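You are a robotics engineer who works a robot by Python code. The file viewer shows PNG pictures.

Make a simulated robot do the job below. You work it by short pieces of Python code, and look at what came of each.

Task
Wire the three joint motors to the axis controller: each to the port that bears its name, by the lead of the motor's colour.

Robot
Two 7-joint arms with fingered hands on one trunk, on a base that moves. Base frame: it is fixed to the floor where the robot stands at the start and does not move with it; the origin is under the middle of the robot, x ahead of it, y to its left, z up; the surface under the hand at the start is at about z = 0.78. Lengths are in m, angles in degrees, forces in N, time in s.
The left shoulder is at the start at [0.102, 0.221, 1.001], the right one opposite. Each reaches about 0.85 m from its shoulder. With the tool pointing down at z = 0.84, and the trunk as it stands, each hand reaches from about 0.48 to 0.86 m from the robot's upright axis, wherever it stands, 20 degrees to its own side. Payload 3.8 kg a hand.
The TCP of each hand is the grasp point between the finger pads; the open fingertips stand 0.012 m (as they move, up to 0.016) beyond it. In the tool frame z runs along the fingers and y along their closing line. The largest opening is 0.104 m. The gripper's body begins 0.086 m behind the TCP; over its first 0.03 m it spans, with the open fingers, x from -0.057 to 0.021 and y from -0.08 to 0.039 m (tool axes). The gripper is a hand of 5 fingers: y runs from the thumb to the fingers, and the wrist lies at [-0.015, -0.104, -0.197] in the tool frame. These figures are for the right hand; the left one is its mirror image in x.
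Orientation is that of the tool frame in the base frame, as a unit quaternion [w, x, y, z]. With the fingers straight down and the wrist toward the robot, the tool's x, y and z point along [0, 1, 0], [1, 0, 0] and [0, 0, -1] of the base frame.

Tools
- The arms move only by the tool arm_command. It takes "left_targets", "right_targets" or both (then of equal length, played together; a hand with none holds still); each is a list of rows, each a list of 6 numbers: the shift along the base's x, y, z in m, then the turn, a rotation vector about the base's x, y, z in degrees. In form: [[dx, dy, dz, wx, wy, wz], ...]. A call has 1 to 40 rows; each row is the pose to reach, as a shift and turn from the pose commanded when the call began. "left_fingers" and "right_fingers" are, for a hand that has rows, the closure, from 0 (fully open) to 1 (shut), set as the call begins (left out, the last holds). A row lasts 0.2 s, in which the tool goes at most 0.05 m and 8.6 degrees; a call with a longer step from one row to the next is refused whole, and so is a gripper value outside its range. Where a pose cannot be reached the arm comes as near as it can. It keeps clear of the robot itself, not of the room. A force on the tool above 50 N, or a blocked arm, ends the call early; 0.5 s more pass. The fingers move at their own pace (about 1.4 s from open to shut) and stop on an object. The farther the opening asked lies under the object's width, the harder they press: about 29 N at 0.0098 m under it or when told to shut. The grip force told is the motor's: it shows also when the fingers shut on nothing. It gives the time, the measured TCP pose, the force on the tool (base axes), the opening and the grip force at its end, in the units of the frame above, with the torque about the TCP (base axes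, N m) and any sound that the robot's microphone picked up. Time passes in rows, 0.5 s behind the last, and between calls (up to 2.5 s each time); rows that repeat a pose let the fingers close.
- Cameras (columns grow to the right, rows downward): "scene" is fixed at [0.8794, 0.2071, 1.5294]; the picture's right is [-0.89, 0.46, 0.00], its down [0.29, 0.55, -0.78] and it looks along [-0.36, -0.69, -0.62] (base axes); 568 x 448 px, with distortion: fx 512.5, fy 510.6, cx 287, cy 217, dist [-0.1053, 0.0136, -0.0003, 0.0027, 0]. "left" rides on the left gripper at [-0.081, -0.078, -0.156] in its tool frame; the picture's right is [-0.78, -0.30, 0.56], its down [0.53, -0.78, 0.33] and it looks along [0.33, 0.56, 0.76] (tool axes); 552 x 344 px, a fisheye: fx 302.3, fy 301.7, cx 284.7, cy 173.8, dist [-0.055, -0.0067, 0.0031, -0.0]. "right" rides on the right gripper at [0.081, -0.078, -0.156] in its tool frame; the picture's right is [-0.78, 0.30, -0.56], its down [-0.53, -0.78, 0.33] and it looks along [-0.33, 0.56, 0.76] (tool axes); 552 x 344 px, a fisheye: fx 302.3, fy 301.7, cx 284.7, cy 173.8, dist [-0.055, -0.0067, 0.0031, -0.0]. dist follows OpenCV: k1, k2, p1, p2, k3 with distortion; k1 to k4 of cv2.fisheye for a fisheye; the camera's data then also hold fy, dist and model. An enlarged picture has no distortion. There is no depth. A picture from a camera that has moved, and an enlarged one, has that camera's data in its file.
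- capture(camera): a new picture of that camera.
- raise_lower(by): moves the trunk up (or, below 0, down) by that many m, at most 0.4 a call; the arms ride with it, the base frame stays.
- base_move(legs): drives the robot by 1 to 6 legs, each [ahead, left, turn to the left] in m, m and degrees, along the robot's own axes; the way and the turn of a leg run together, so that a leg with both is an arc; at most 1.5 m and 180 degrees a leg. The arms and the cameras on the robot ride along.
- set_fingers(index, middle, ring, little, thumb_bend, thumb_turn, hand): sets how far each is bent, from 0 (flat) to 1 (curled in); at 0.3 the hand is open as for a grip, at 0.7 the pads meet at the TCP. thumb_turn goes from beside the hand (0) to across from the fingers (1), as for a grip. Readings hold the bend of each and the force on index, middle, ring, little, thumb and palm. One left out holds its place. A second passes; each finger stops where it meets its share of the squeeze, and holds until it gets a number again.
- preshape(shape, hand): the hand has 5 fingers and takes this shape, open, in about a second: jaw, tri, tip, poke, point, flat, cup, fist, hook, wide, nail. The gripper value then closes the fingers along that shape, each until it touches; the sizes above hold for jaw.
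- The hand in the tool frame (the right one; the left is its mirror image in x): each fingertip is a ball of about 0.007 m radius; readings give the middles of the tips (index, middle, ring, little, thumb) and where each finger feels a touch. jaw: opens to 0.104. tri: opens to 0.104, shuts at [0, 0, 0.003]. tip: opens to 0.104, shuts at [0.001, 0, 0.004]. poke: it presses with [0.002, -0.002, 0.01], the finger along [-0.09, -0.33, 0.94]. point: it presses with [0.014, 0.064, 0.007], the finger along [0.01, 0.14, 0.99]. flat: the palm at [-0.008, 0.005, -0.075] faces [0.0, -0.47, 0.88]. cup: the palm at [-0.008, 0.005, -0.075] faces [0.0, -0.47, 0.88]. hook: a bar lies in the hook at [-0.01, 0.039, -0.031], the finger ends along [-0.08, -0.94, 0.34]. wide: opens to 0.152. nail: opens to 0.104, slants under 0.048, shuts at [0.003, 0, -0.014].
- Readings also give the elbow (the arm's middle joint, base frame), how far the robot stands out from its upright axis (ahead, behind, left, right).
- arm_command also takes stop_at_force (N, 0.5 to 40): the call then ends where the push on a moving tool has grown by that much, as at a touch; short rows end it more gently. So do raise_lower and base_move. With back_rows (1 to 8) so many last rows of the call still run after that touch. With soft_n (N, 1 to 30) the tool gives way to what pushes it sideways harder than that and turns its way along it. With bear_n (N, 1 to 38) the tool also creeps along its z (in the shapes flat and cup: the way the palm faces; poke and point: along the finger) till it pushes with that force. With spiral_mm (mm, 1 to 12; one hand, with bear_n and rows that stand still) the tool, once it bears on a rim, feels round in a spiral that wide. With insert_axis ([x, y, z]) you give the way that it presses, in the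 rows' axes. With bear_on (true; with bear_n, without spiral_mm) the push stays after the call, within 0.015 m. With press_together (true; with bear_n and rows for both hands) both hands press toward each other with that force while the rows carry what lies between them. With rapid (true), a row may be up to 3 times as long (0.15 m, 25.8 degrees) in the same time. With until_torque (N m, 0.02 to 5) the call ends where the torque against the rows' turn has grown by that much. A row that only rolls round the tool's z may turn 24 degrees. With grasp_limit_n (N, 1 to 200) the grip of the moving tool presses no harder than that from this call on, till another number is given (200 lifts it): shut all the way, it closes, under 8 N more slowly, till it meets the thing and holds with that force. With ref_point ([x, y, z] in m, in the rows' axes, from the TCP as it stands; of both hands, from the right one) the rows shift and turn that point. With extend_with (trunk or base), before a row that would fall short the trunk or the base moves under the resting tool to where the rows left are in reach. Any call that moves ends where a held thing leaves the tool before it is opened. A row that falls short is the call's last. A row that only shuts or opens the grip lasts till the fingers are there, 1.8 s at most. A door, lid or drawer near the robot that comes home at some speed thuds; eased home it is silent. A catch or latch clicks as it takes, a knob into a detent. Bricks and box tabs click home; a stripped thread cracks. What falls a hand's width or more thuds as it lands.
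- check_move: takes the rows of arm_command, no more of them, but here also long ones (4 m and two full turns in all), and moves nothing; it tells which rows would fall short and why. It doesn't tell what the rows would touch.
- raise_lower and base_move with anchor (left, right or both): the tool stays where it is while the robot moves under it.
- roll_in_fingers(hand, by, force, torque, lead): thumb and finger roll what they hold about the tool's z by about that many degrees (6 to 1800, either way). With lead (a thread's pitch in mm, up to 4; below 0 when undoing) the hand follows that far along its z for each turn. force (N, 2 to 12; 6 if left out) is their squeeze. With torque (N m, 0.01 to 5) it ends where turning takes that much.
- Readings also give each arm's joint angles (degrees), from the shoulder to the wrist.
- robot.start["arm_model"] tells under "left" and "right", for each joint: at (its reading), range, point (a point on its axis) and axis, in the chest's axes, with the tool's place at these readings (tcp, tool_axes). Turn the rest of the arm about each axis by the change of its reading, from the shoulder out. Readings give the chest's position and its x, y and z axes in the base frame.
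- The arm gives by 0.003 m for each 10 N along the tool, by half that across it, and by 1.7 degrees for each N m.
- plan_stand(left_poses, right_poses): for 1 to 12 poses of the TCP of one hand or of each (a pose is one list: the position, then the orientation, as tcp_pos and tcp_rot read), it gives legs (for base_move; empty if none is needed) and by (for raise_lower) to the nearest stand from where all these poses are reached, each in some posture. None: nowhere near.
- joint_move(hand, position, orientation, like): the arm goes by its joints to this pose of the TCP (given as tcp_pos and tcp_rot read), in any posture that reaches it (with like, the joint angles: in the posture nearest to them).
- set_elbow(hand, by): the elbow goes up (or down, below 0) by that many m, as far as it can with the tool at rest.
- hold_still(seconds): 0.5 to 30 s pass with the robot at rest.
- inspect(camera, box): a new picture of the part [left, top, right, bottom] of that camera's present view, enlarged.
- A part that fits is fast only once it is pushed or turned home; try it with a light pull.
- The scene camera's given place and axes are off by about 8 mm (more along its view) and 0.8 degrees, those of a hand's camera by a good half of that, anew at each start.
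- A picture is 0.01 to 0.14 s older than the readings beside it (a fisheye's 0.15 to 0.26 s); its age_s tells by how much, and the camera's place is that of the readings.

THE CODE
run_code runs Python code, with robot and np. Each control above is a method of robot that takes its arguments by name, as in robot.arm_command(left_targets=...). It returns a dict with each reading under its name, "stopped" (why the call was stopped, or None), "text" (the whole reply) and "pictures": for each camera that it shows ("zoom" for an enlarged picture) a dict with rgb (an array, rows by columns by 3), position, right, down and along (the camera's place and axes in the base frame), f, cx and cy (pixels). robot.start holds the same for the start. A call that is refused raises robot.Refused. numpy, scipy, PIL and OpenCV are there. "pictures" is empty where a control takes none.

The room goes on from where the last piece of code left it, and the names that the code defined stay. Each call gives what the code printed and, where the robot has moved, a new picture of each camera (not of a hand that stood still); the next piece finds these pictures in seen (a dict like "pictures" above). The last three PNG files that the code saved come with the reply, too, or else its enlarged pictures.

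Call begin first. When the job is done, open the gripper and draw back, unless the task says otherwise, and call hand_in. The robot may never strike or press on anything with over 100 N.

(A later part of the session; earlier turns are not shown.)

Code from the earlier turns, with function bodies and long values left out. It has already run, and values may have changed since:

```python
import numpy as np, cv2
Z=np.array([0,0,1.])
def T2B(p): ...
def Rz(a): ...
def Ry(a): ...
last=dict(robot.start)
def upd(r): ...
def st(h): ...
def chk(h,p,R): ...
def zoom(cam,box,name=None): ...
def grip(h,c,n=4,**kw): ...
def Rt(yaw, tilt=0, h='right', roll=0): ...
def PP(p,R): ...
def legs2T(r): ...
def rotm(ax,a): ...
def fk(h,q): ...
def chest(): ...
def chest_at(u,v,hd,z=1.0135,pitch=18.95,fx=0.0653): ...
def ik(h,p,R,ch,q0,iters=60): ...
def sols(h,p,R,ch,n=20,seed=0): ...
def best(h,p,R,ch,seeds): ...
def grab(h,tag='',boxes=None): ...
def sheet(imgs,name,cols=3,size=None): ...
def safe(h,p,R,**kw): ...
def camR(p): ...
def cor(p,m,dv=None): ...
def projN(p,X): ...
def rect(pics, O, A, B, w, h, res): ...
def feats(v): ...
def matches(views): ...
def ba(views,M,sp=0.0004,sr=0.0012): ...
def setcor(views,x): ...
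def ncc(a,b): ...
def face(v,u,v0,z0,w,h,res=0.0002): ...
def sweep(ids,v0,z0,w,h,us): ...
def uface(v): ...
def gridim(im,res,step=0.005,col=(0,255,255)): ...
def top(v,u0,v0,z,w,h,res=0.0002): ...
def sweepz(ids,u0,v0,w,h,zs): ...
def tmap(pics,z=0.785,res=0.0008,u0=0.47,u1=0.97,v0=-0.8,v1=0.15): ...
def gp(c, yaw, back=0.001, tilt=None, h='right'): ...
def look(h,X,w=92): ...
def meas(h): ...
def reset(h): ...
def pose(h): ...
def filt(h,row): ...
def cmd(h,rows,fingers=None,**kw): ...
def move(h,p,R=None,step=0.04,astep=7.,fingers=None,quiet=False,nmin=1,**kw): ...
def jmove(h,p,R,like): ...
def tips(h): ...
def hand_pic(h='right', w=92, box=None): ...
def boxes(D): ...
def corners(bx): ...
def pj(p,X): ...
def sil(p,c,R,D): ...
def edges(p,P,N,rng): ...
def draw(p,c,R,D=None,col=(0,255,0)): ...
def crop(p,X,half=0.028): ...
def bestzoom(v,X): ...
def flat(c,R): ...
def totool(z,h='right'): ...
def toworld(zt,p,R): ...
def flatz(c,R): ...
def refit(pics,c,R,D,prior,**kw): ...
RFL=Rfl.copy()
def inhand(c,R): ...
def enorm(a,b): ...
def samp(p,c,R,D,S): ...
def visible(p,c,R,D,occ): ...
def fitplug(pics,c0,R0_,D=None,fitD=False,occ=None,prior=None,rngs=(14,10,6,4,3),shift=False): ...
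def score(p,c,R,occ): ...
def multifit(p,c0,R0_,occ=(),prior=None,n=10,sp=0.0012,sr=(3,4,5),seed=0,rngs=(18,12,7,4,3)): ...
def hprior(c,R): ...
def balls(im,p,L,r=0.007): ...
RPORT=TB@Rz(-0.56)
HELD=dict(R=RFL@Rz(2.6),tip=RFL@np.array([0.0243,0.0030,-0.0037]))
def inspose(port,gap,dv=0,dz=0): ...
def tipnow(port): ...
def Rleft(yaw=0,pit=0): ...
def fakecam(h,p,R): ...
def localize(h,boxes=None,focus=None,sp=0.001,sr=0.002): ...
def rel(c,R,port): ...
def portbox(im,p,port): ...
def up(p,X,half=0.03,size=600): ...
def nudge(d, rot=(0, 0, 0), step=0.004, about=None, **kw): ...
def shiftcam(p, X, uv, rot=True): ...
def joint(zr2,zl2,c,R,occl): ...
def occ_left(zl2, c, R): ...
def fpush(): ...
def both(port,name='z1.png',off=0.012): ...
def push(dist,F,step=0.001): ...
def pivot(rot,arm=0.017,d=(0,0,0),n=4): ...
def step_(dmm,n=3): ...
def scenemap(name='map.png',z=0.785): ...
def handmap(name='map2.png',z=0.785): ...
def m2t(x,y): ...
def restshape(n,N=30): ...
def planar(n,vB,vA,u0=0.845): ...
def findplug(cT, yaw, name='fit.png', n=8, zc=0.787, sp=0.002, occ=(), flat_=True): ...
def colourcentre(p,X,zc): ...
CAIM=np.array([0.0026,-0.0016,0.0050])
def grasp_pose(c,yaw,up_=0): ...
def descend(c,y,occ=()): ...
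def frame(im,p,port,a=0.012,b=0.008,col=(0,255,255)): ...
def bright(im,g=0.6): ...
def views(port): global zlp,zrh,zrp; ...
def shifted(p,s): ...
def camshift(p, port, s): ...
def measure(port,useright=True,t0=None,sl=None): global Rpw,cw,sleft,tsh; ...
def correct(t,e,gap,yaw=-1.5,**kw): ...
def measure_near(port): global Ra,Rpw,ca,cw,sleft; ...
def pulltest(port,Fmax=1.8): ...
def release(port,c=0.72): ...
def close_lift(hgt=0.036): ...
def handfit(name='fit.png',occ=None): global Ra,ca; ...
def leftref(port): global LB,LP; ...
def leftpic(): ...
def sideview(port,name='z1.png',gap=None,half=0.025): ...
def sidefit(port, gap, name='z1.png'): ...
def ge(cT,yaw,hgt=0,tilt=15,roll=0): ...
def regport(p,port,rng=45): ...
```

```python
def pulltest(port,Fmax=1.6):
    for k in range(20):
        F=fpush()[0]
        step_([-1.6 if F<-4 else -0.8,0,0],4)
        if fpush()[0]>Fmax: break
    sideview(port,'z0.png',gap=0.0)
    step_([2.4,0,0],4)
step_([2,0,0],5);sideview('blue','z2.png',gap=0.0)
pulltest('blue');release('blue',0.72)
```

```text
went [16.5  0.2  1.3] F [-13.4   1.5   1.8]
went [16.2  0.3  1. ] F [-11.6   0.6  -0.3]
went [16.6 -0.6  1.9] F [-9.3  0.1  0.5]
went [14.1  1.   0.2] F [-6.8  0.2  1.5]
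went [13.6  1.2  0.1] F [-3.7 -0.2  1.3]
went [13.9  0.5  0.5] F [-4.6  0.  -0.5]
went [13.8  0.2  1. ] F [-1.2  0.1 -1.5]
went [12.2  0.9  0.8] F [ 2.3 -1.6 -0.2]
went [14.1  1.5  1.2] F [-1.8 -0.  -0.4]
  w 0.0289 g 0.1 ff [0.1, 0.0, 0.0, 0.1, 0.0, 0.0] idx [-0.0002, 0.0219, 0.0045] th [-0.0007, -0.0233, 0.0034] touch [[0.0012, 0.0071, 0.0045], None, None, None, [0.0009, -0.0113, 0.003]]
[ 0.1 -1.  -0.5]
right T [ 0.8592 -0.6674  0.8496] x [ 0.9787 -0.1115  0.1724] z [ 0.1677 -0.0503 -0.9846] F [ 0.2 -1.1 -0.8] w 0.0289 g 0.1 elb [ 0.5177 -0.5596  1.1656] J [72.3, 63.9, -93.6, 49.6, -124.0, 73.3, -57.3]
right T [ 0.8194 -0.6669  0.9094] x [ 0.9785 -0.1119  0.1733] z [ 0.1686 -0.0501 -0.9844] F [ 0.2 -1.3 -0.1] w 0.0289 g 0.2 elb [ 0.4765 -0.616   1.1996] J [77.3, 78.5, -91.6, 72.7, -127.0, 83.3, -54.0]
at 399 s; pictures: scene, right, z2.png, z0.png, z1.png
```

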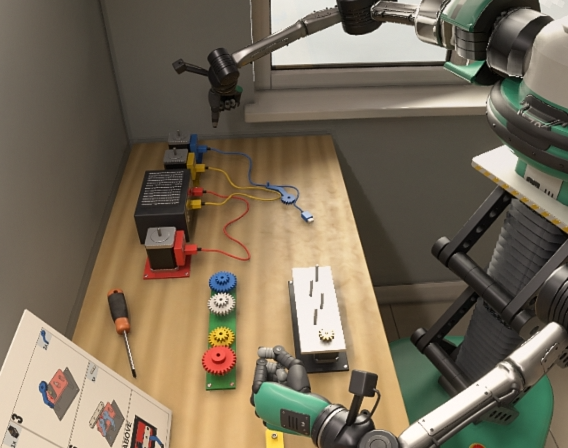

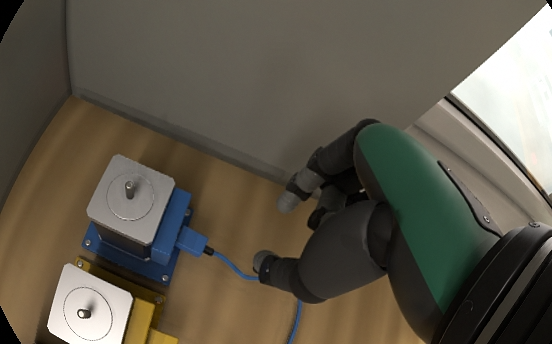

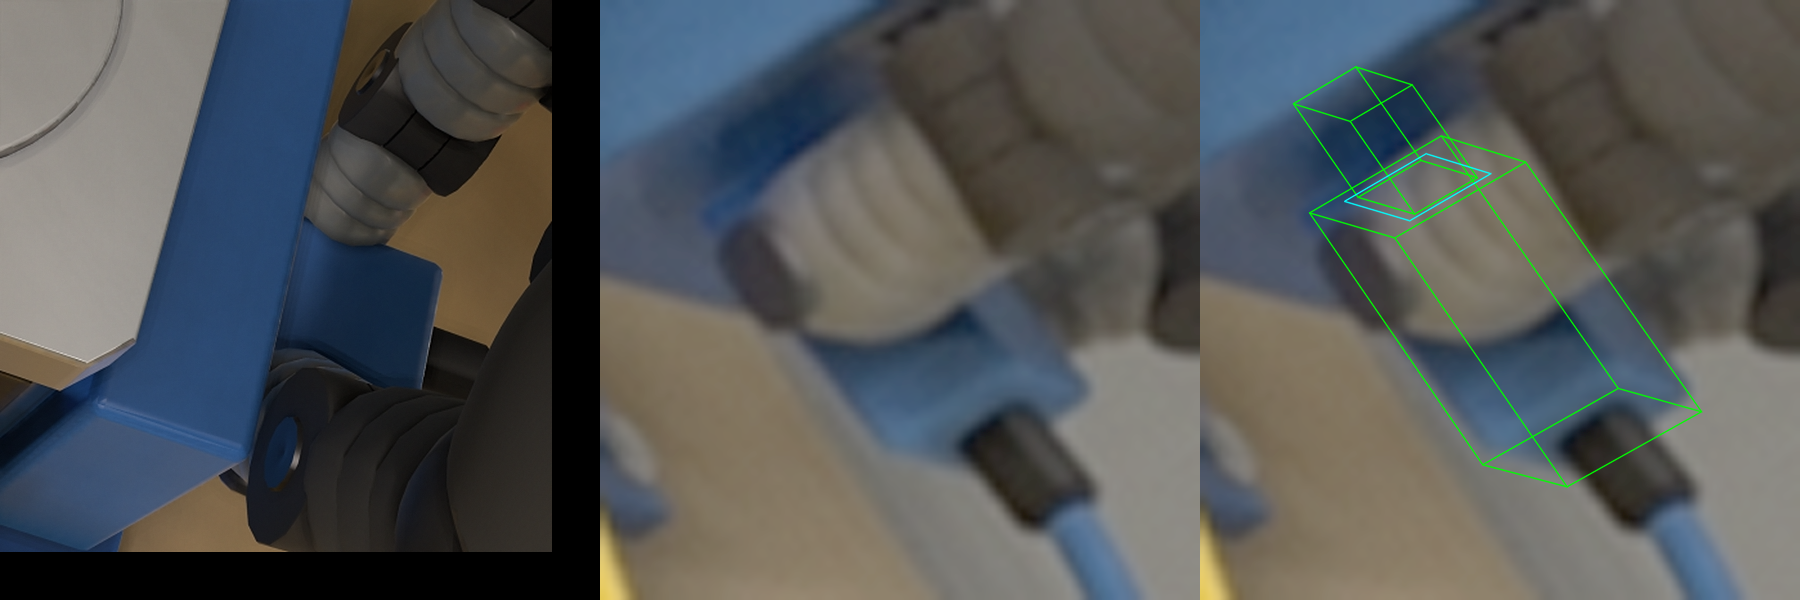

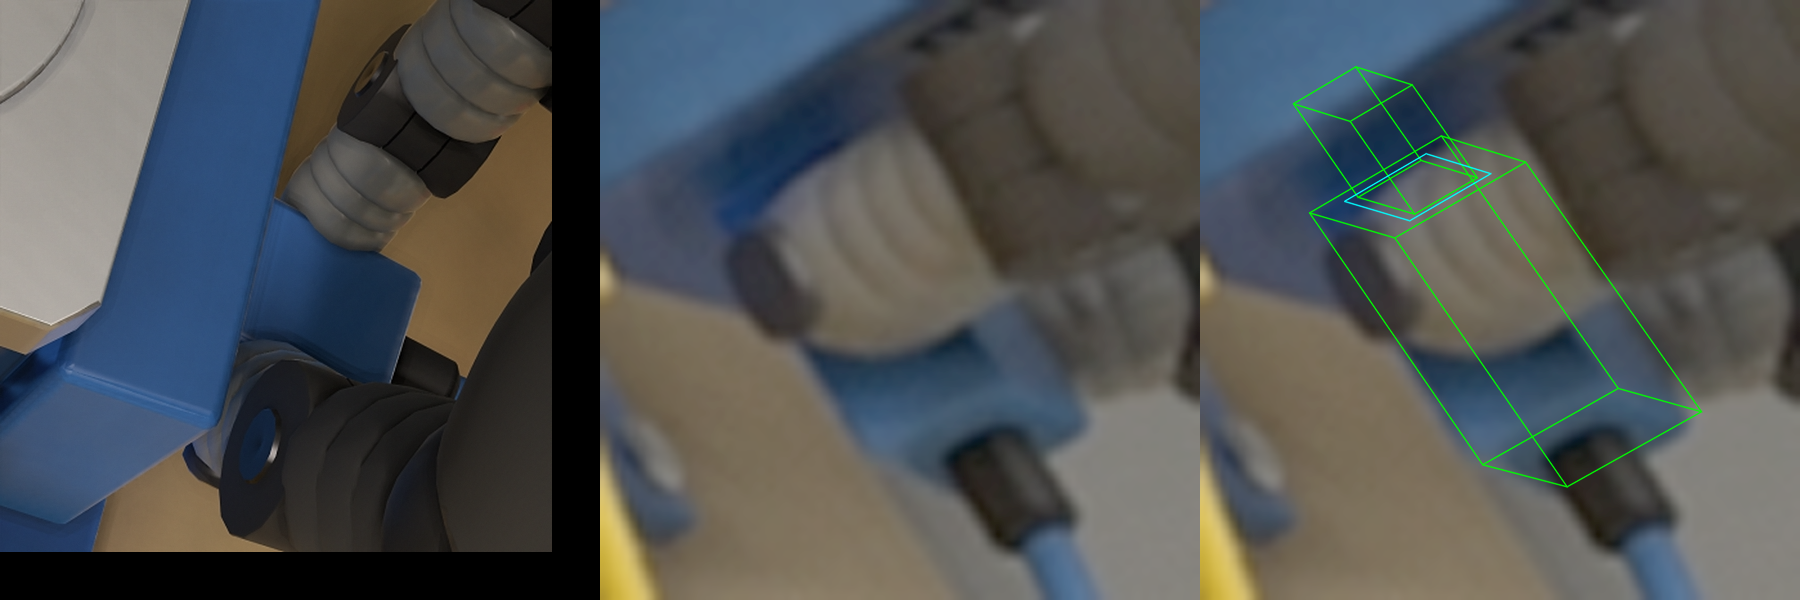

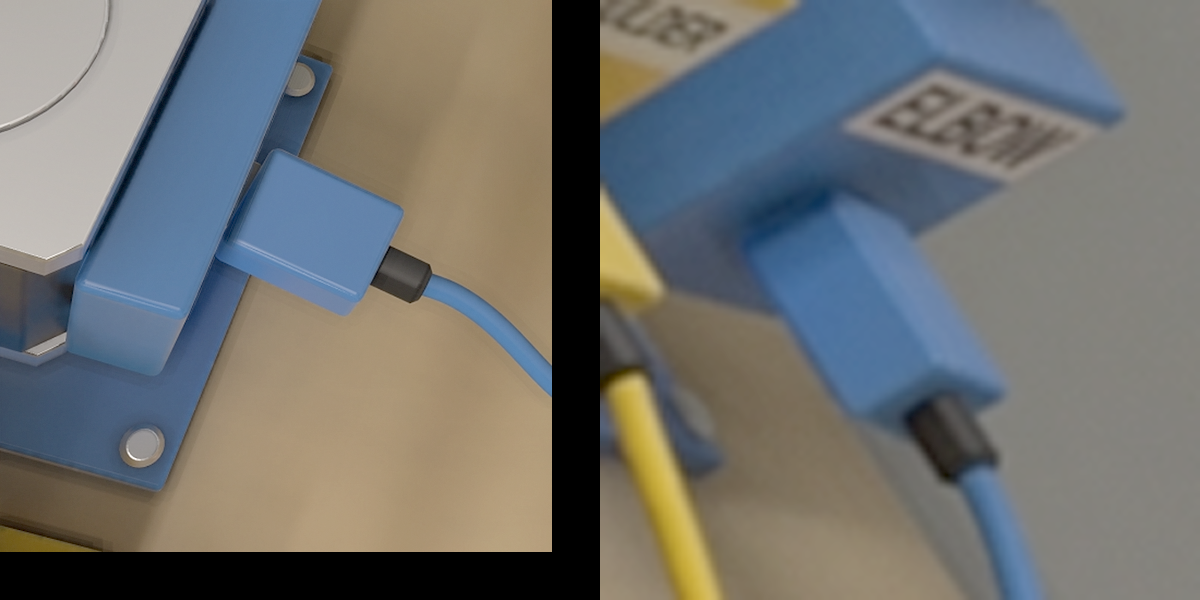

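```python
cB=[0.612,-0.388,0.787]
ok=safe('right',T2B([0.78,-0.50,0.93]),Rt(-65,15),step=0.03)
cmd('right',[[0]*6],fingers=0.67)
ok=ok and safe('right',T2B([0.70,-0.42,0.91]),Rt(-10,15),step=0.03)
p,R=ge(cB,25,0.10);print(ik('right',p,R,chest(),last['right_joint angles']))
ok=ok and safe('right',p,R,step=0.02,astep=5)
p,R=ge(cB,25,0.045);print(ik('right',p,R,chest(),last['right_joint angles']))
p0,R0x=ge(cB,25,0.0);print(ik('right',p0,R0x,chest(),last['right_joint angles']))
if ok and safe('right',p,R,step=0.015,astep=4,stop_at_force=6):
    upd(robot.hold_still(seconds=0.5))
    c,y=findplug(cB,25)
```

```text
right T [ 0.7803 -0.5003  0.9291] x [0.8767 0.406  0.2581] z [ 0.2341  0.1087 -0.9661] F [-0.9 -0.3  0.9] w 0.0289 g 0.2 elb [ 0.4398 -0.6403  1.2114] J [75.1, 87.8, -88.9, 110.6, -137.3, 79.6, -53.1]
right T [ 0.7001 -0.4203  0.911 ] x [0.1646 0.9517 0.2591] z [ 0.0449  0.2552 -0.9659] F [ 0.2 -0.3  0.6] w 0.033 g 0.1 elb [ 0.3661 -0.6746  1.2358] J [72.6, 104.1, -95.5, 127.4, -141.2, 40.5, -92.0]
(array([  49.9831,  110.3334,  -84.3237,  130.8899, -117.3271,   14.5956, -139.0679]), np.float64(0.0002585539735121428), array([ 0.3563, -0.672 ,  1.278 ]))
right T [ 0.6154 -0.3908  0.8913] x [-0.4084  0.8755  0.2582] z [-0.1082  0.2344 -0.9661] F [ 0.5 -0.1 -0.4] w 0.033 g 0.1 elb [ 0.3497 -0.6762  1.2668] J [55.1, 110.7, -88.1, 131.1, -114.2, 16.1, -143.1]
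(array([  61.2113,  103.3085, -101.3528,  124.723 , -134.3039,   12.5438, -127.9131]), np.float64(0.00022823663408239237), array([ 0.3731, -0.6713,  1.2384]))
(array([  71.8981,   97.1262, -117.4658,  118.421 , -157.9773,    9.9117, -106.5441]), np.float64(0.0001977658404155871), array([ 0.3936, -0.6649,  1.2134]))
right T [ 0.6149 -0.3903  0.8362] x [-0.408   0.8752  0.2598] z [-0.1105  0.2351 -0.9657] F [ 0.6  0.3 -0.2] w 0.033 g 0.1 elb [ 0.37   -0.6736  1.2365] J [61.2, 103.3, -101.3, 124.9, -135.4, 12.7, -126.8]
scores [1.66, 1.66, 1.66, 1.66, 1.66, 1.44, 1.33, 1.04]
plug [ 0.6105 -0.3943  0.7874] yaw 26.1 pitch,roll [-1.6 -0.3]
at 409 s; pictures: scene, right, fit.png
```

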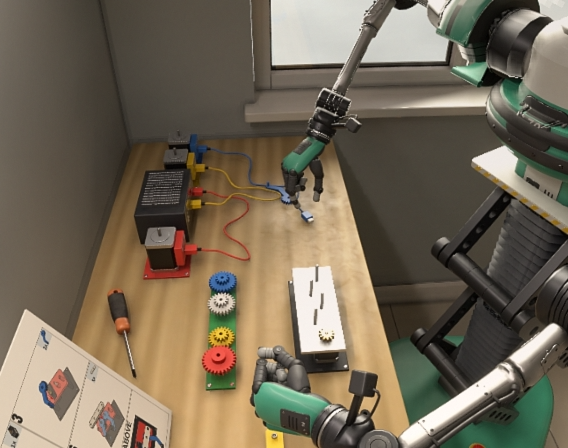

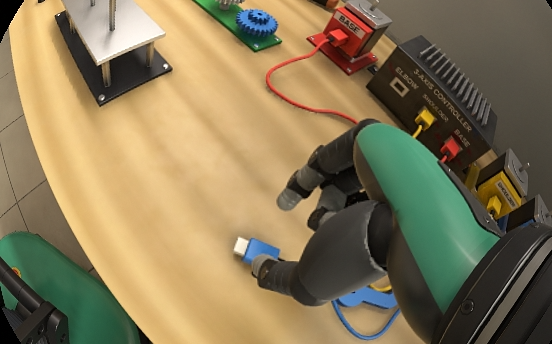

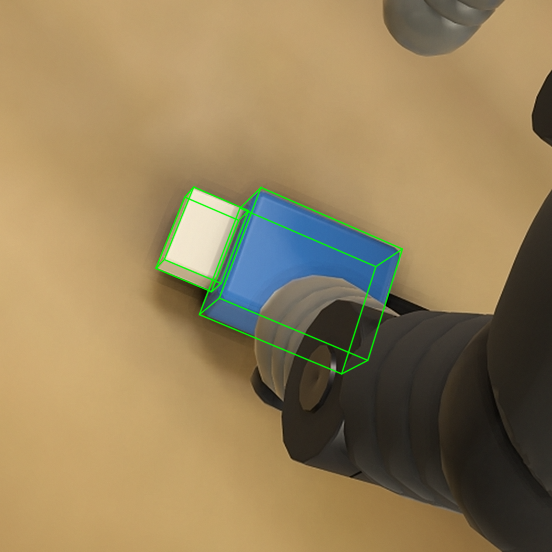

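```python
cb,Rb=descend(c,y)
if np.linalg.norm(cb-CAIM)<0.003: close_lift(0.04)
```

```text
right T [ 0.6135 -0.3971  0.8073] x [-0.4259  0.8667  0.2597] z [-0.1151  0.2328 -0.9657] F [ 0.1  0.5 -0.2] w 0.033 g 0.0 elb [ 0.3827 -0.6659  1.2289] J [63.3, 99.9, -107.3, 120.2, -142.6, 8.9, -122.0]
scores [2.21, 2.21, 2.21, 2.21, 2.21]
centre [ 2.4106 -2.4287  9.0449] yaw,pitch(+ nose down),roll [-0.  -1.1  0.7] tip in plug axes [25.7038  2.4282 -7.7256]
shift [-0.988   0.2863  0.    ] -0.023116605952804292
STOPPED stopped in row 4 (right hand): the force on the tool changed by as much as was asked; the commanded pose now lies on the row's line, as far along as the tool got
right T [ 0.6124 -0.3969  0.7913] x [-0.4264  0.8661  0.261 ] z [-0.1167  0.2334 -0.9653] F [-0.8 -0.1  2.5] w 0.0331 g 0.1 elb [ 0.3881 -0.6668  1.2177] J [68.7, 97.9, -114.3, 118.0, -150.6, 8.1, -114.7]
  w 0.0331 g 0.1 ff [0.0, 0.0, 0.0, 0.0, 2.2, 0.1] idx [0.0019, 0.0239, 0.0051] th [-0.0002, -0.0253, 0.0032] touch [None, None, None, None, [-0.0052, -0.0277, 0.0115]]
scores [2.16, 2.16, 2.16, 2.16]
centre [ 3.067  -1.7328  5.8449] yaw,pitch(+ nose down),roll [-0.  -1.   0.7] tip in plug axes [25.5151  1.7338 -4.4752]
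  w 0.0091 g 11.8 ff [11.8, 0.0, 0.0, 0.0, 14.0, 0.0] idx [0.0023, 0.0109, 0.0034] th [0.0008, -0.016, 0.0031] touch [[0.0015, 0.0067, 0.0044], None, None, None, [0.0006, -0.0123, 0.0053]]
right T [ 0.6127 -0.3974  0.8321] x [-0.4265  0.8662  0.2605] z [-0.1161  0.2332 -0.9655] F [0.4 0.3 0.4] w 0.0107 g 5.4 elb [ 0.3744 -0.6666  1.2442] J [54.7, 103.7, -96.5, 123.7, -131.7, 9.7, -131.0]
  w 0.0107 g 5.4 ff [6.6, 0.1, 0.1, 0.0, 6.7, 0.1] idx [0.0009, 0.0118, 0.0038] th [0.0014, -0.0161, 0.0026] touch [[0.0007, 0.0068, 0.0041], None, None, None, [0.0016, -0.0113, 0.0025]]
scores [1.94, 1.94, 1.94, 1.94, 1.94, 1.93]
centre [ 2.6797 -3.4818  6.1632] yaw,pitch(+ nose down),roll [0.7 0.1 1.9] tip in plug axes [25.2274  3.745  -5.2962]
at 418 s; pictures: scene, right, fit.png, h.png
```

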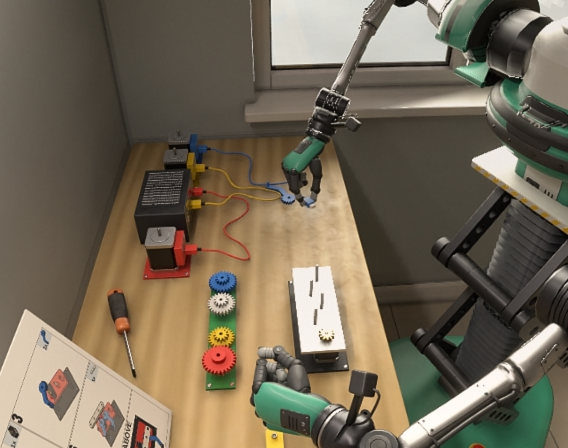

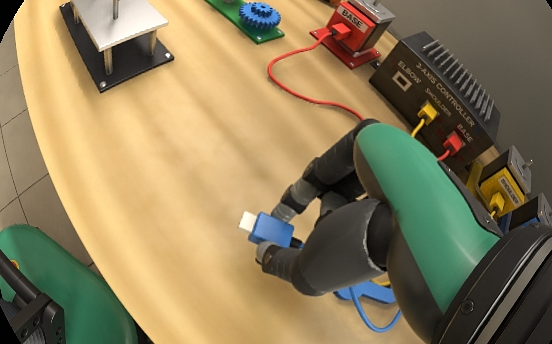

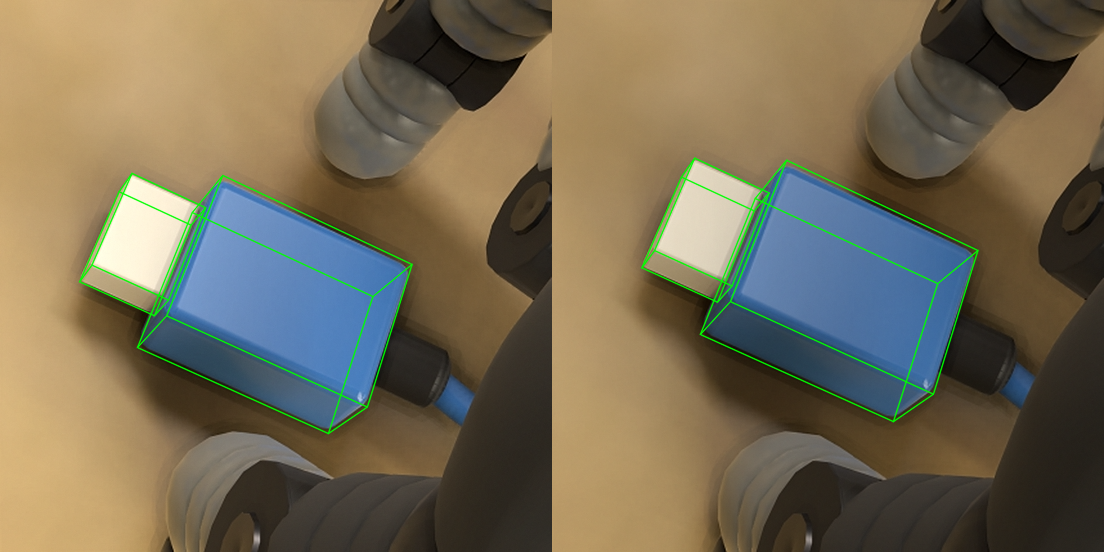

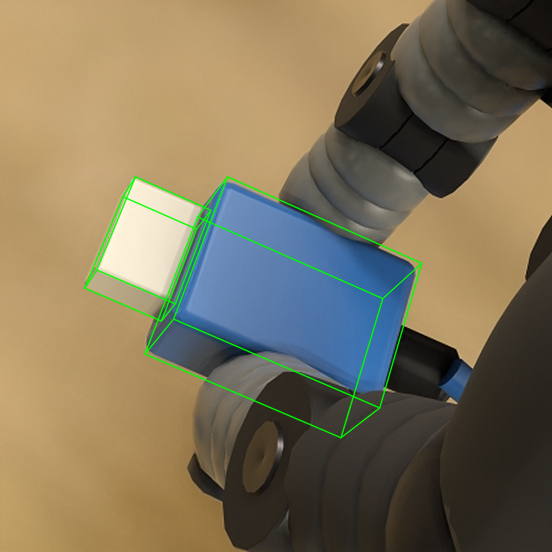

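```python
cmd('right',[[0]*6]*3,fingers=1.0,grasp_limit_n=12);tips('right')
ok=safe('right',T2B([0.635,-0.43,0.90]),Rt(20,15),step=0.01,astep=3)
ok=ok and safe('right',T2B([0.68,-0.45,0.97]),Rt(0,15),step=0.01,astep=3)
tips('right');ps=scenemap();a=zoom('left',[380,190,500,344],'z1.png')
```

```text
w 0.0107 g 5.3 ff [6.5, 0.0, 0.0, 0.0, 6.6, 0.0] idx [0.0009, 0.0118, 0.0038] th [0.0014, -0.0161, 0.0026] touch [[0.0007, 0.0069, 0.0039], None, None, None, [0.0007, -0.0111, 0.0026]]
right T [ 0.6347 -0.4293  0.8999] x [-0.3301  0.908   0.2579] z [-0.087   0.2427 -0.9662] F [ 0.1  0.3 -0.6] w 0.0107 g 5.3 elb [ 0.348  -0.6638  1.2968] J [43.6, 114.5, -78.3, 127.2, -101.3, 10.9, -149.8]
right T [ 0.68   -0.4508  0.9696] x [-0.0011  0.966   0.2587] z [ 0.0027  0.2587 -0.966 ] F [0.1 0.2 0.3] w 0.0107 g 5.5 elb [ 0.322  -0.6672  1.3008] J [54.0, 118.3, -73.4, 129.9, -114.0, 27.7, -118.8]
  w 0.0107 g 5.5 ff [6.5, 0.1, 0.1, 0.1, 6.6, 0.0] idx [0.0009, 0.0118, 0.0038] th [0.0014, -0.0161, 0.0026] touch [[0.0008, 0.0074, 0.0035], None, None, None, [0.0011, -0.0109, 0.0024]]
at 423 s; pictures: scene, right, map.png, z1.png
```

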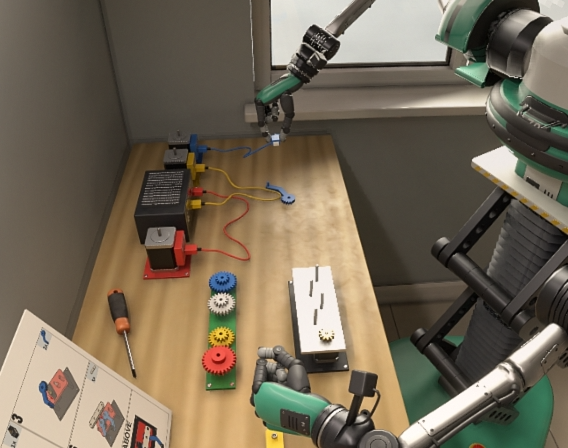

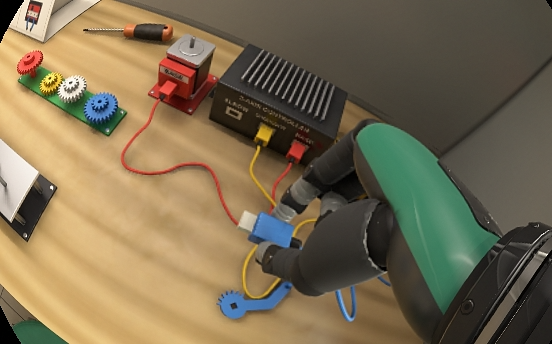

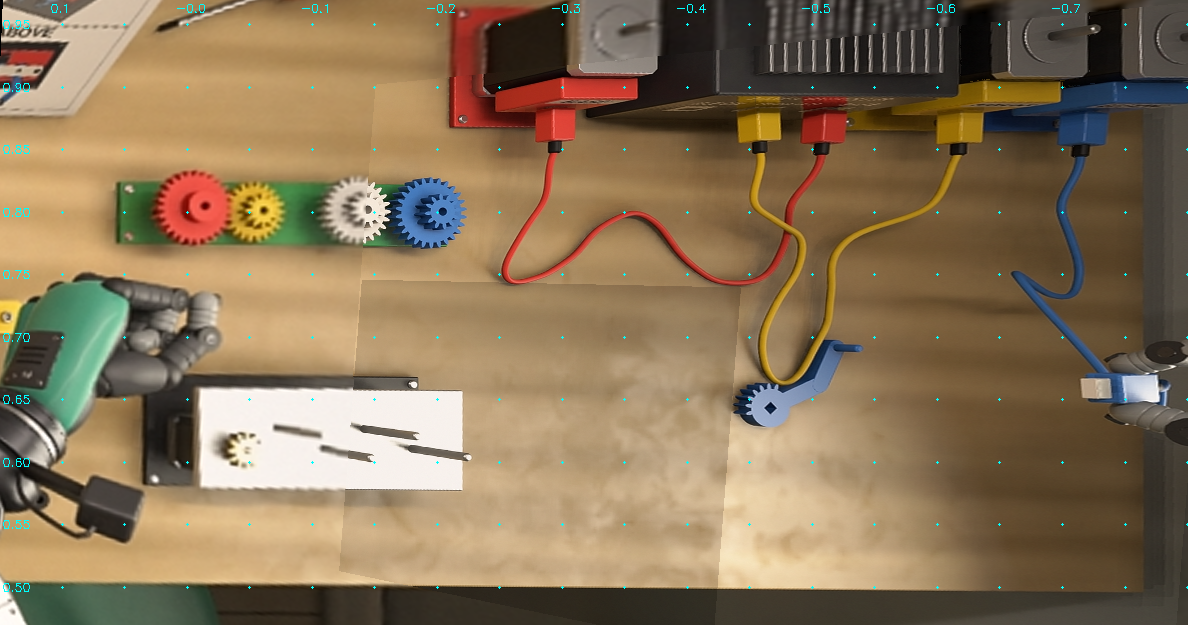

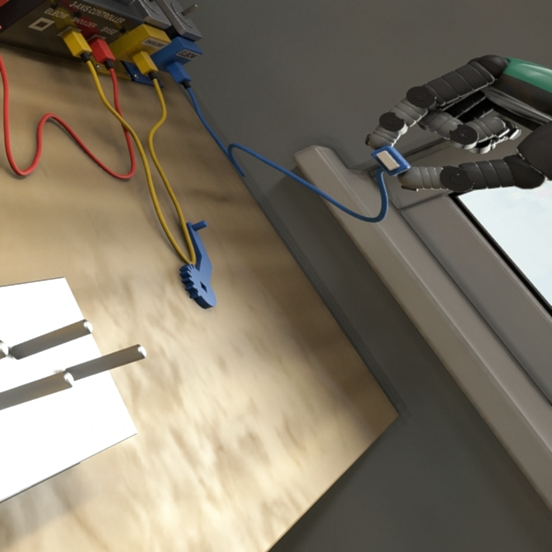

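```python
ok=safe('right',T2B([0.76,-0.41,0.95]),Rt(-45,15),step=0.012,astep=4)
handfit('h.png')
HELD['R']=RFL@Rz(1.5)@Ry(-1.5)
p,R=inspose('ELBOW',0.026);dR=RPORT@Ry(-4)@RPORT.T
ok=ok and safe('right',p+Z*0.08,dR@R,step=0.012,astep=4)
scenemap('m1.png')
ok=ok and safe('right',p+Z*0.002,dR@R,step=0.008,astep=3,stop_at_force=4)
upd(robot.hold_still(seconds=0.6));tips('right')
t,e=measure('ELBOW');ps=scenemap()
```

```text
right T [ 0.7599 -0.4089  0.9506] x [0.6843 0.682  0.2579] z [ 0.1784  0.1863 -0.9661] F [-0.4 -0.1  0.2] w 0.009 g 5.4 elb [ 0.4477 -0.6375  1.2054] J [58.8, 86.4, -68.7, 120.6, -139.0, 77.6, -63.8]
scores [2.22, 1.29, 1.29, 1.29, 1.28, 0.82]
centre [ 3.7147 -4.796   5.5303] yaw,pitch(+ nose down),roll [ 2.4 -2.5 -0.6] tip in plug axes [26.0315  5.6651 -3.4769]
right T [ 0.8279 -0.3691  0.9045] x [ 0.9536 -0.0393  0.2984] z [ 0.2981 -0.0128 -0.9544] F [-0.5  0.3  0.1] w 0.0074 g 4.8 elb [ 0.5455 -0.508   1.1363] J [66.7, 51.0, -73.3, 83.4, -139.7, 106.1, -30.5]
right T [ 0.8288 -0.3696  0.8268] x [ 0.954  -0.0373  0.2976] z [ 0.2974 -0.0112 -0.9547] F [-0.2 -0.6  0.6] w 0.0103 g 4.9 elb [ 0.545  -0.4888  1.106 ] J [61.4, 46.2, -76.2, 74.4, -142.4, 97.1, -28.0]
  w 0.0103 g 5.7 ff [7.0, 0.1, 0.1, 0.0, 6.8, 0.0] idx [0.0007, 0.0111, 0.0039] th [0.0008, -0.0169, 0.0026] touch [[0.0012, 0.0066, 0.0044], None, None, None, [0.0014, -0.0103, 0.0032]]
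scores [1.94, 1.93, 1.93, 1.93, 1.93, 1.57]
centre [ 3.5912 -4.5571  5.5572] yaw,pitch(+ nose down),roll [-0.5 -5.3 -0.9] tip in plug axes [25.8655  4.3829 -2.4969]
reg ELBOW [-5.3  5. ] 0.7
reg ELBOW [-11.7  -1.3] 0.95
right cam shift [-0.3 -0.7  0.2]
tip from port mm [-25.31  -2.19   4.87] yaw,pitch(+down),roll [-2.  -7.7 -0.9]
score 4.007343476022153
tip from port mm [-25.6   -1.81   5.79] yaw,pitch(+down),roll [  0.3 -13.2  -1.3]
at 437 s; pictures: scene, right, h.png, z1.png, map.png
```

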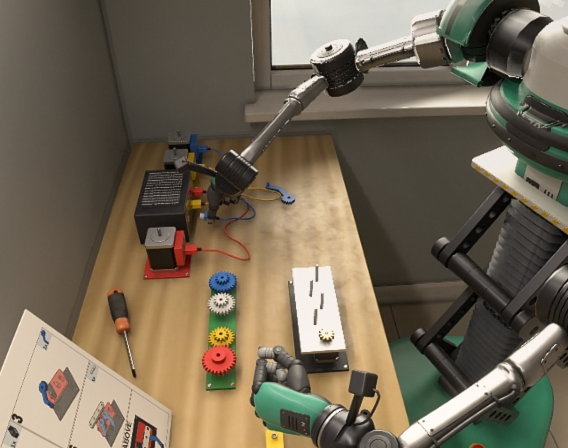

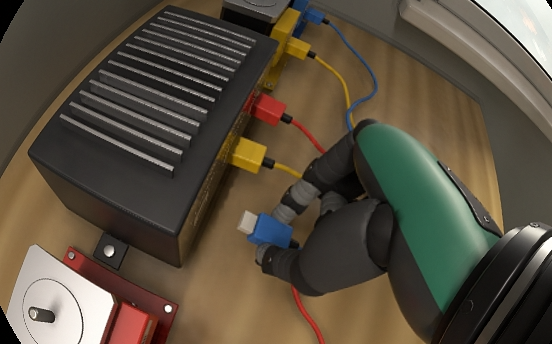

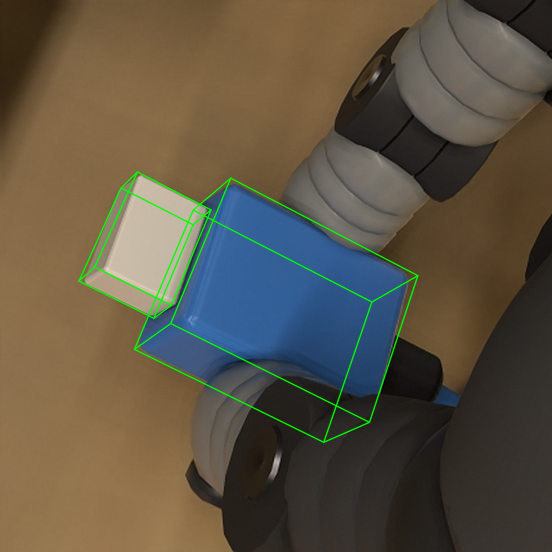

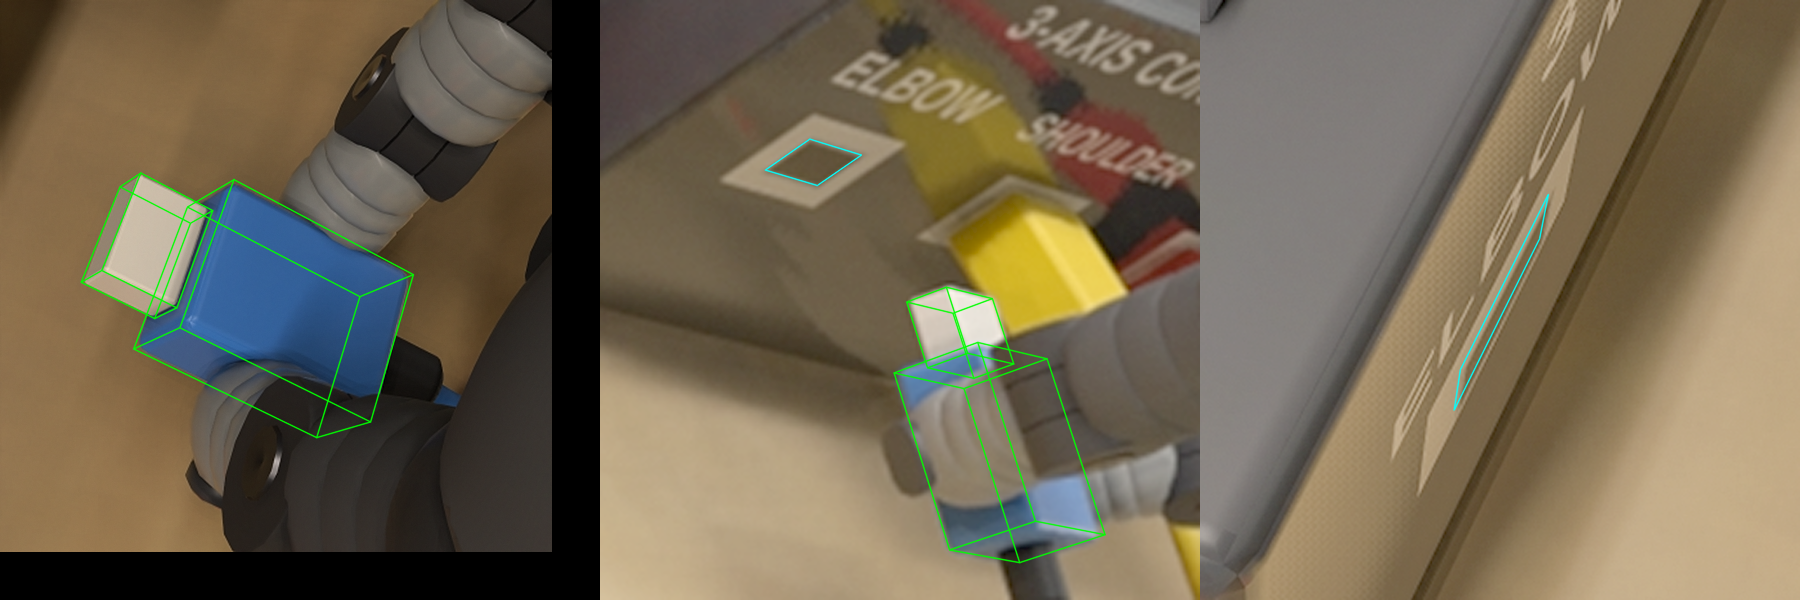

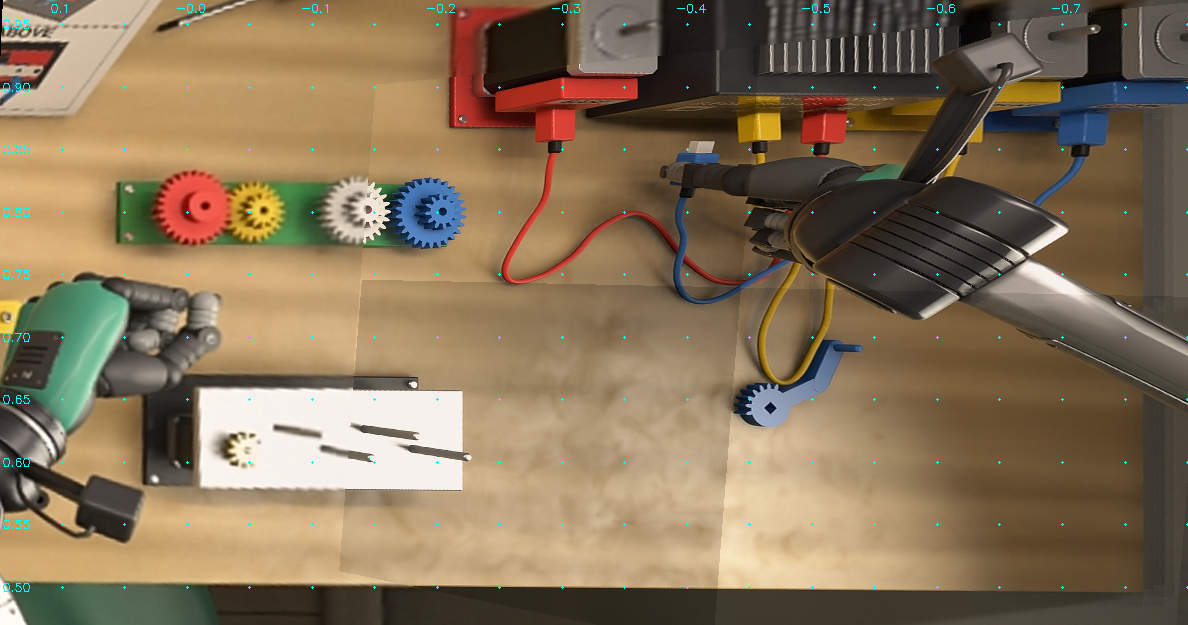

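```python
cmd('right',[[0]*6]*4,fingers=1.0,grasp_limit_n=13);tips('right')
if last['right_grasp_force']<9:
    cmd('right',[[0]*6]*4,fingers=0.95,grasp_limit_n=200);tips('right')
    cmd('right',[[0]*6]*4,fingers=1.0,grasp_limit_n=13);tips('right')
t,e=measure('ELBOW')
```

```text
w 0.0103 g 5.6 ff [6.9, 0.0, 0.0, 0.0, 6.9, 0.0] idx [0.0007, 0.0111, 0.0039] th [0.0008, -0.0169, 0.0026] touch [[0.0003, 0.0058, 0.0044], None, None, None, [0.0009, -0.0127, 0.0042]]
  w 0.0094 g 6.0 ff [7.9, 0.0, 0.1, 0.1, 7.9, 0.0] idx [0.0007, 0.0111, 0.0039] th [0.0008, -0.0167, 0.004] touch [[0.0007, 0.0064, 0.0038], None, None, None, [0.0005, -0.0115, 0.0039]]
  w 0.0101 g 6.2 ff [7.6, 0.0, 0.0, 0.0, 7.6, 0.0] idx [0.0007, 0.0111, 0.0039] th [0.0008, -0.0167, 0.004] touch [[0.0012, 0.006, 0.0043], None, None, None, [0.0013, -0.012, 0.004]]
scores [1.92, 1.92, 1.92, 1.92, 1.92, 1.57]
centre [ 3.7691 -4.585   5.6004] yaw,pitch(+ nose down),roll [-0.4 -5.3 -1.7] tip in plug axes [26.0487  4.4569 -2.4913]
reg ELBOW [-9.3  1. ] 0.69
reg ELBOW [-11.7  -1.3] 0.95
right cam shift [-0.9 -0.5  0.1]
tip from port mm [-25.12  -2.12   4.78] yaw,pitch(+down),roll [-2.  -7.8 -1.8]
score 4.10336259243787
tip from port mm [-25.41  -1.64   5.97] yaw,pitch(+down),roll [  0.3 -13.3  -2.3]
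at 440 s; pictures: scene, h.png, z1.png
```

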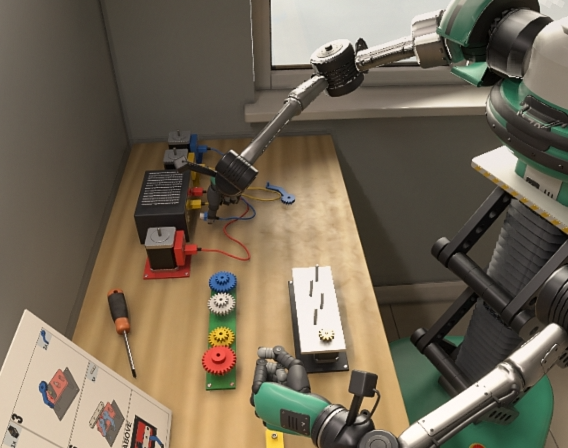

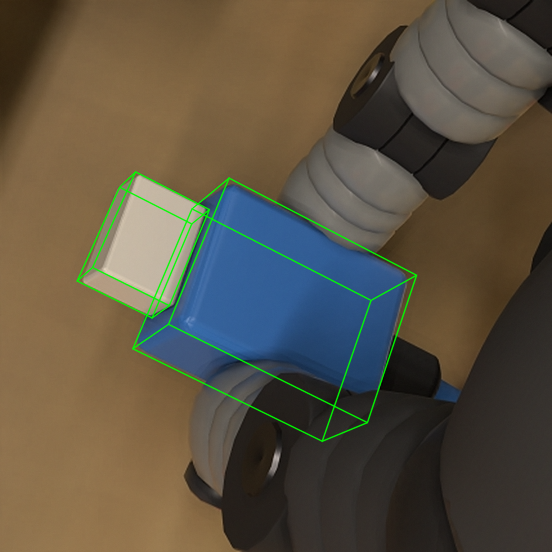

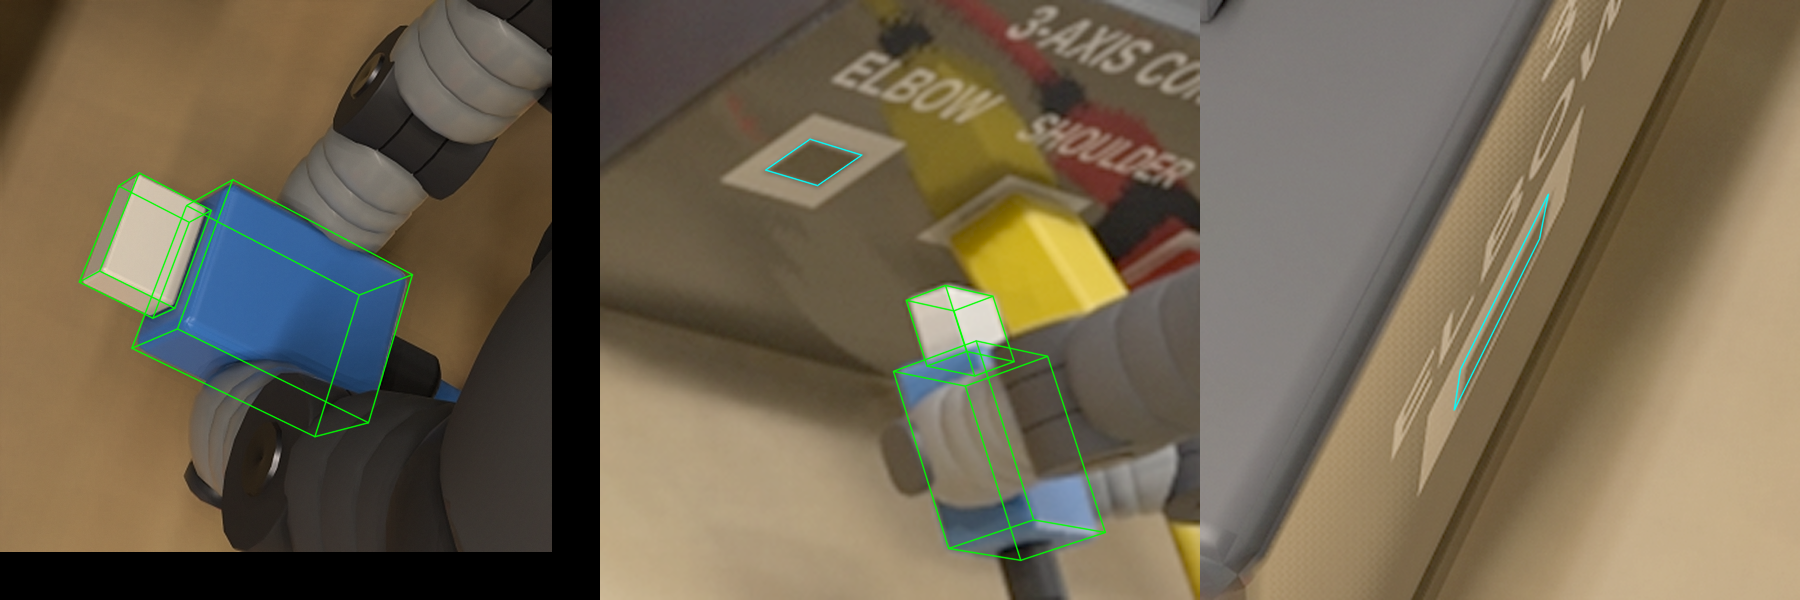

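```python
leftref('ELBOW')
HELD['tip']=HELD['tip']+RFL[:,2]*0.001
e=np.array([e[0],-12.0,-1.5])
correct(t,e,0.006,stop_at_force=3);upd(robot.hold_still(seconds=0.6));tips('right')
t,e=sidefit('ELBOW',0.006)
```

```text
reg ELBOW [-12.1  -1.5] 0.95
right T [ 0.8489 -0.3679  0.8264] x [ 0.9925 -0.0776  0.0941] z [ 0.0955  0.0142 -0.9953] F [-0.9 -1.2 -0.2] w 0.0095 g 6.2 elb [ 0.5589 -0.4422  1.1126] J [66.3, 37.3, -74.6, 54.1, -135.5, 97.7, -42.9]
  w 0.0095 g 6.0 ff [6.9, 0.0, 0.0, 0.0, 6.6, 0.0] idx [0.0009, 0.0125, 0.0042] th [0.0008, -0.0167, 0.004] touch [[0.0003, 0.0072, 0.004], None, None, None, [0.0006, -0.0107, 0.0045]]
scores [1.92, 1.9, 1.86, 1.86, 1.85, 1.39, 1.33, 1.18]
tip from port mm [-8.32  0.01  1.55] yaw,pitch(+down),roll [ 0. -5.  0.]
at 443 s; pictures: scene, right, z1.png
```

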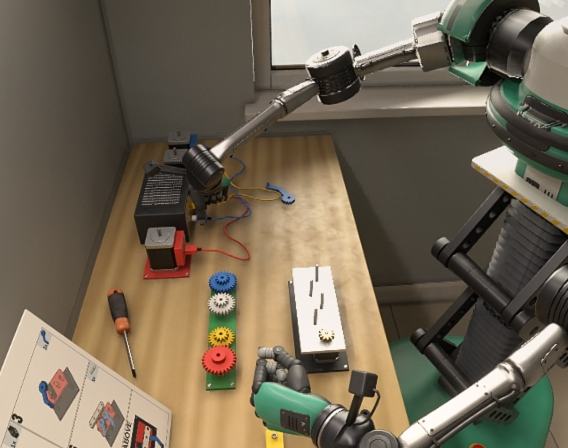

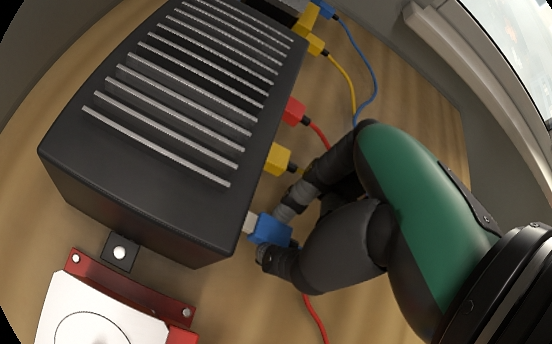

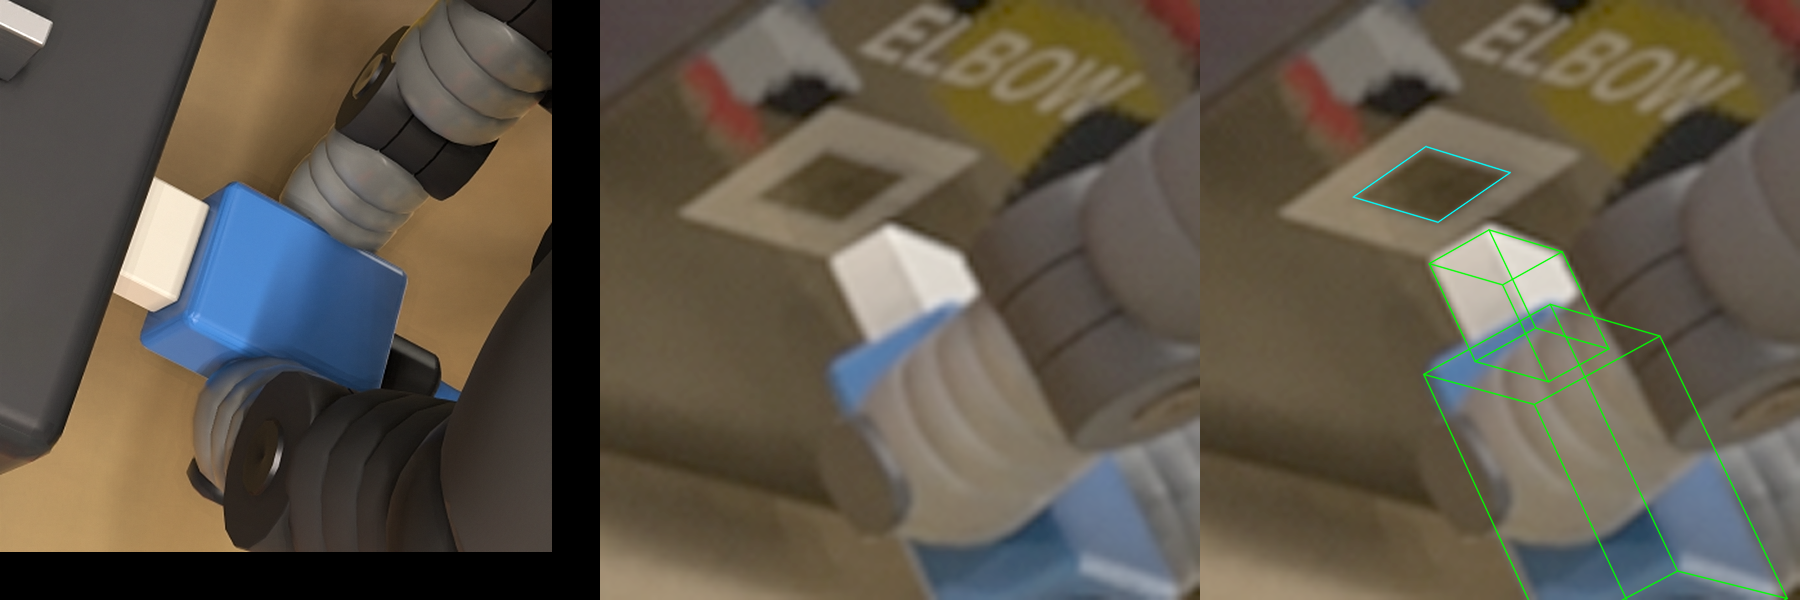

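```python
nudge([4,0,-1.5])
p_s=pose('right')[0]
r=push(0.009,3,step=0.0008)
t,e=sidefit('ELBOW',-0.0015)
```

```text
right T [ 0.8526 -0.3679  0.8247] x [ 0.9925 -0.0768  0.0949] z [ 0.0963  0.0155 -0.9952] F [-0.4  0.2 -0.4] w 0.0095 g 6.3 elb [ 0.5587 -0.4369  1.1136] J [66.6, 36.4, -74.7, 52.1, -135.6, 97.0, -43.7]
STOPPED stopped in row 11 (right hand): the force on the tool changed by as much as was asked; the commanded pose now lies on the row's line, as far along as the tool got
went [4.8 0.4 1. ] F [-2.4  0.7 -1.1] T [-0.01 -0.01  0.01] []
  w 0.0089 g 11.0 ff [11.3, 0.0, 0.0, 0.0, 11.5, 0.0] idx [0.001, 0.0104, 0.0038] th [0.0016, -0.0156, 0.0038] touch [[0.0013, 0.0076, 0.0041], None, None, None, [0.0014, -0.0111, 0.0037]]
scores [1.48, 1.46, 1.46, 1.39, 1.39, 1.39, 1.37, 1.32]
tip from port mm [ 0.91 -0.03 -0.39] yaw,pitch(+down),roll [-0.1 -2.5  0. ]
at 446 s; pictures: scene, right, z1.png
```

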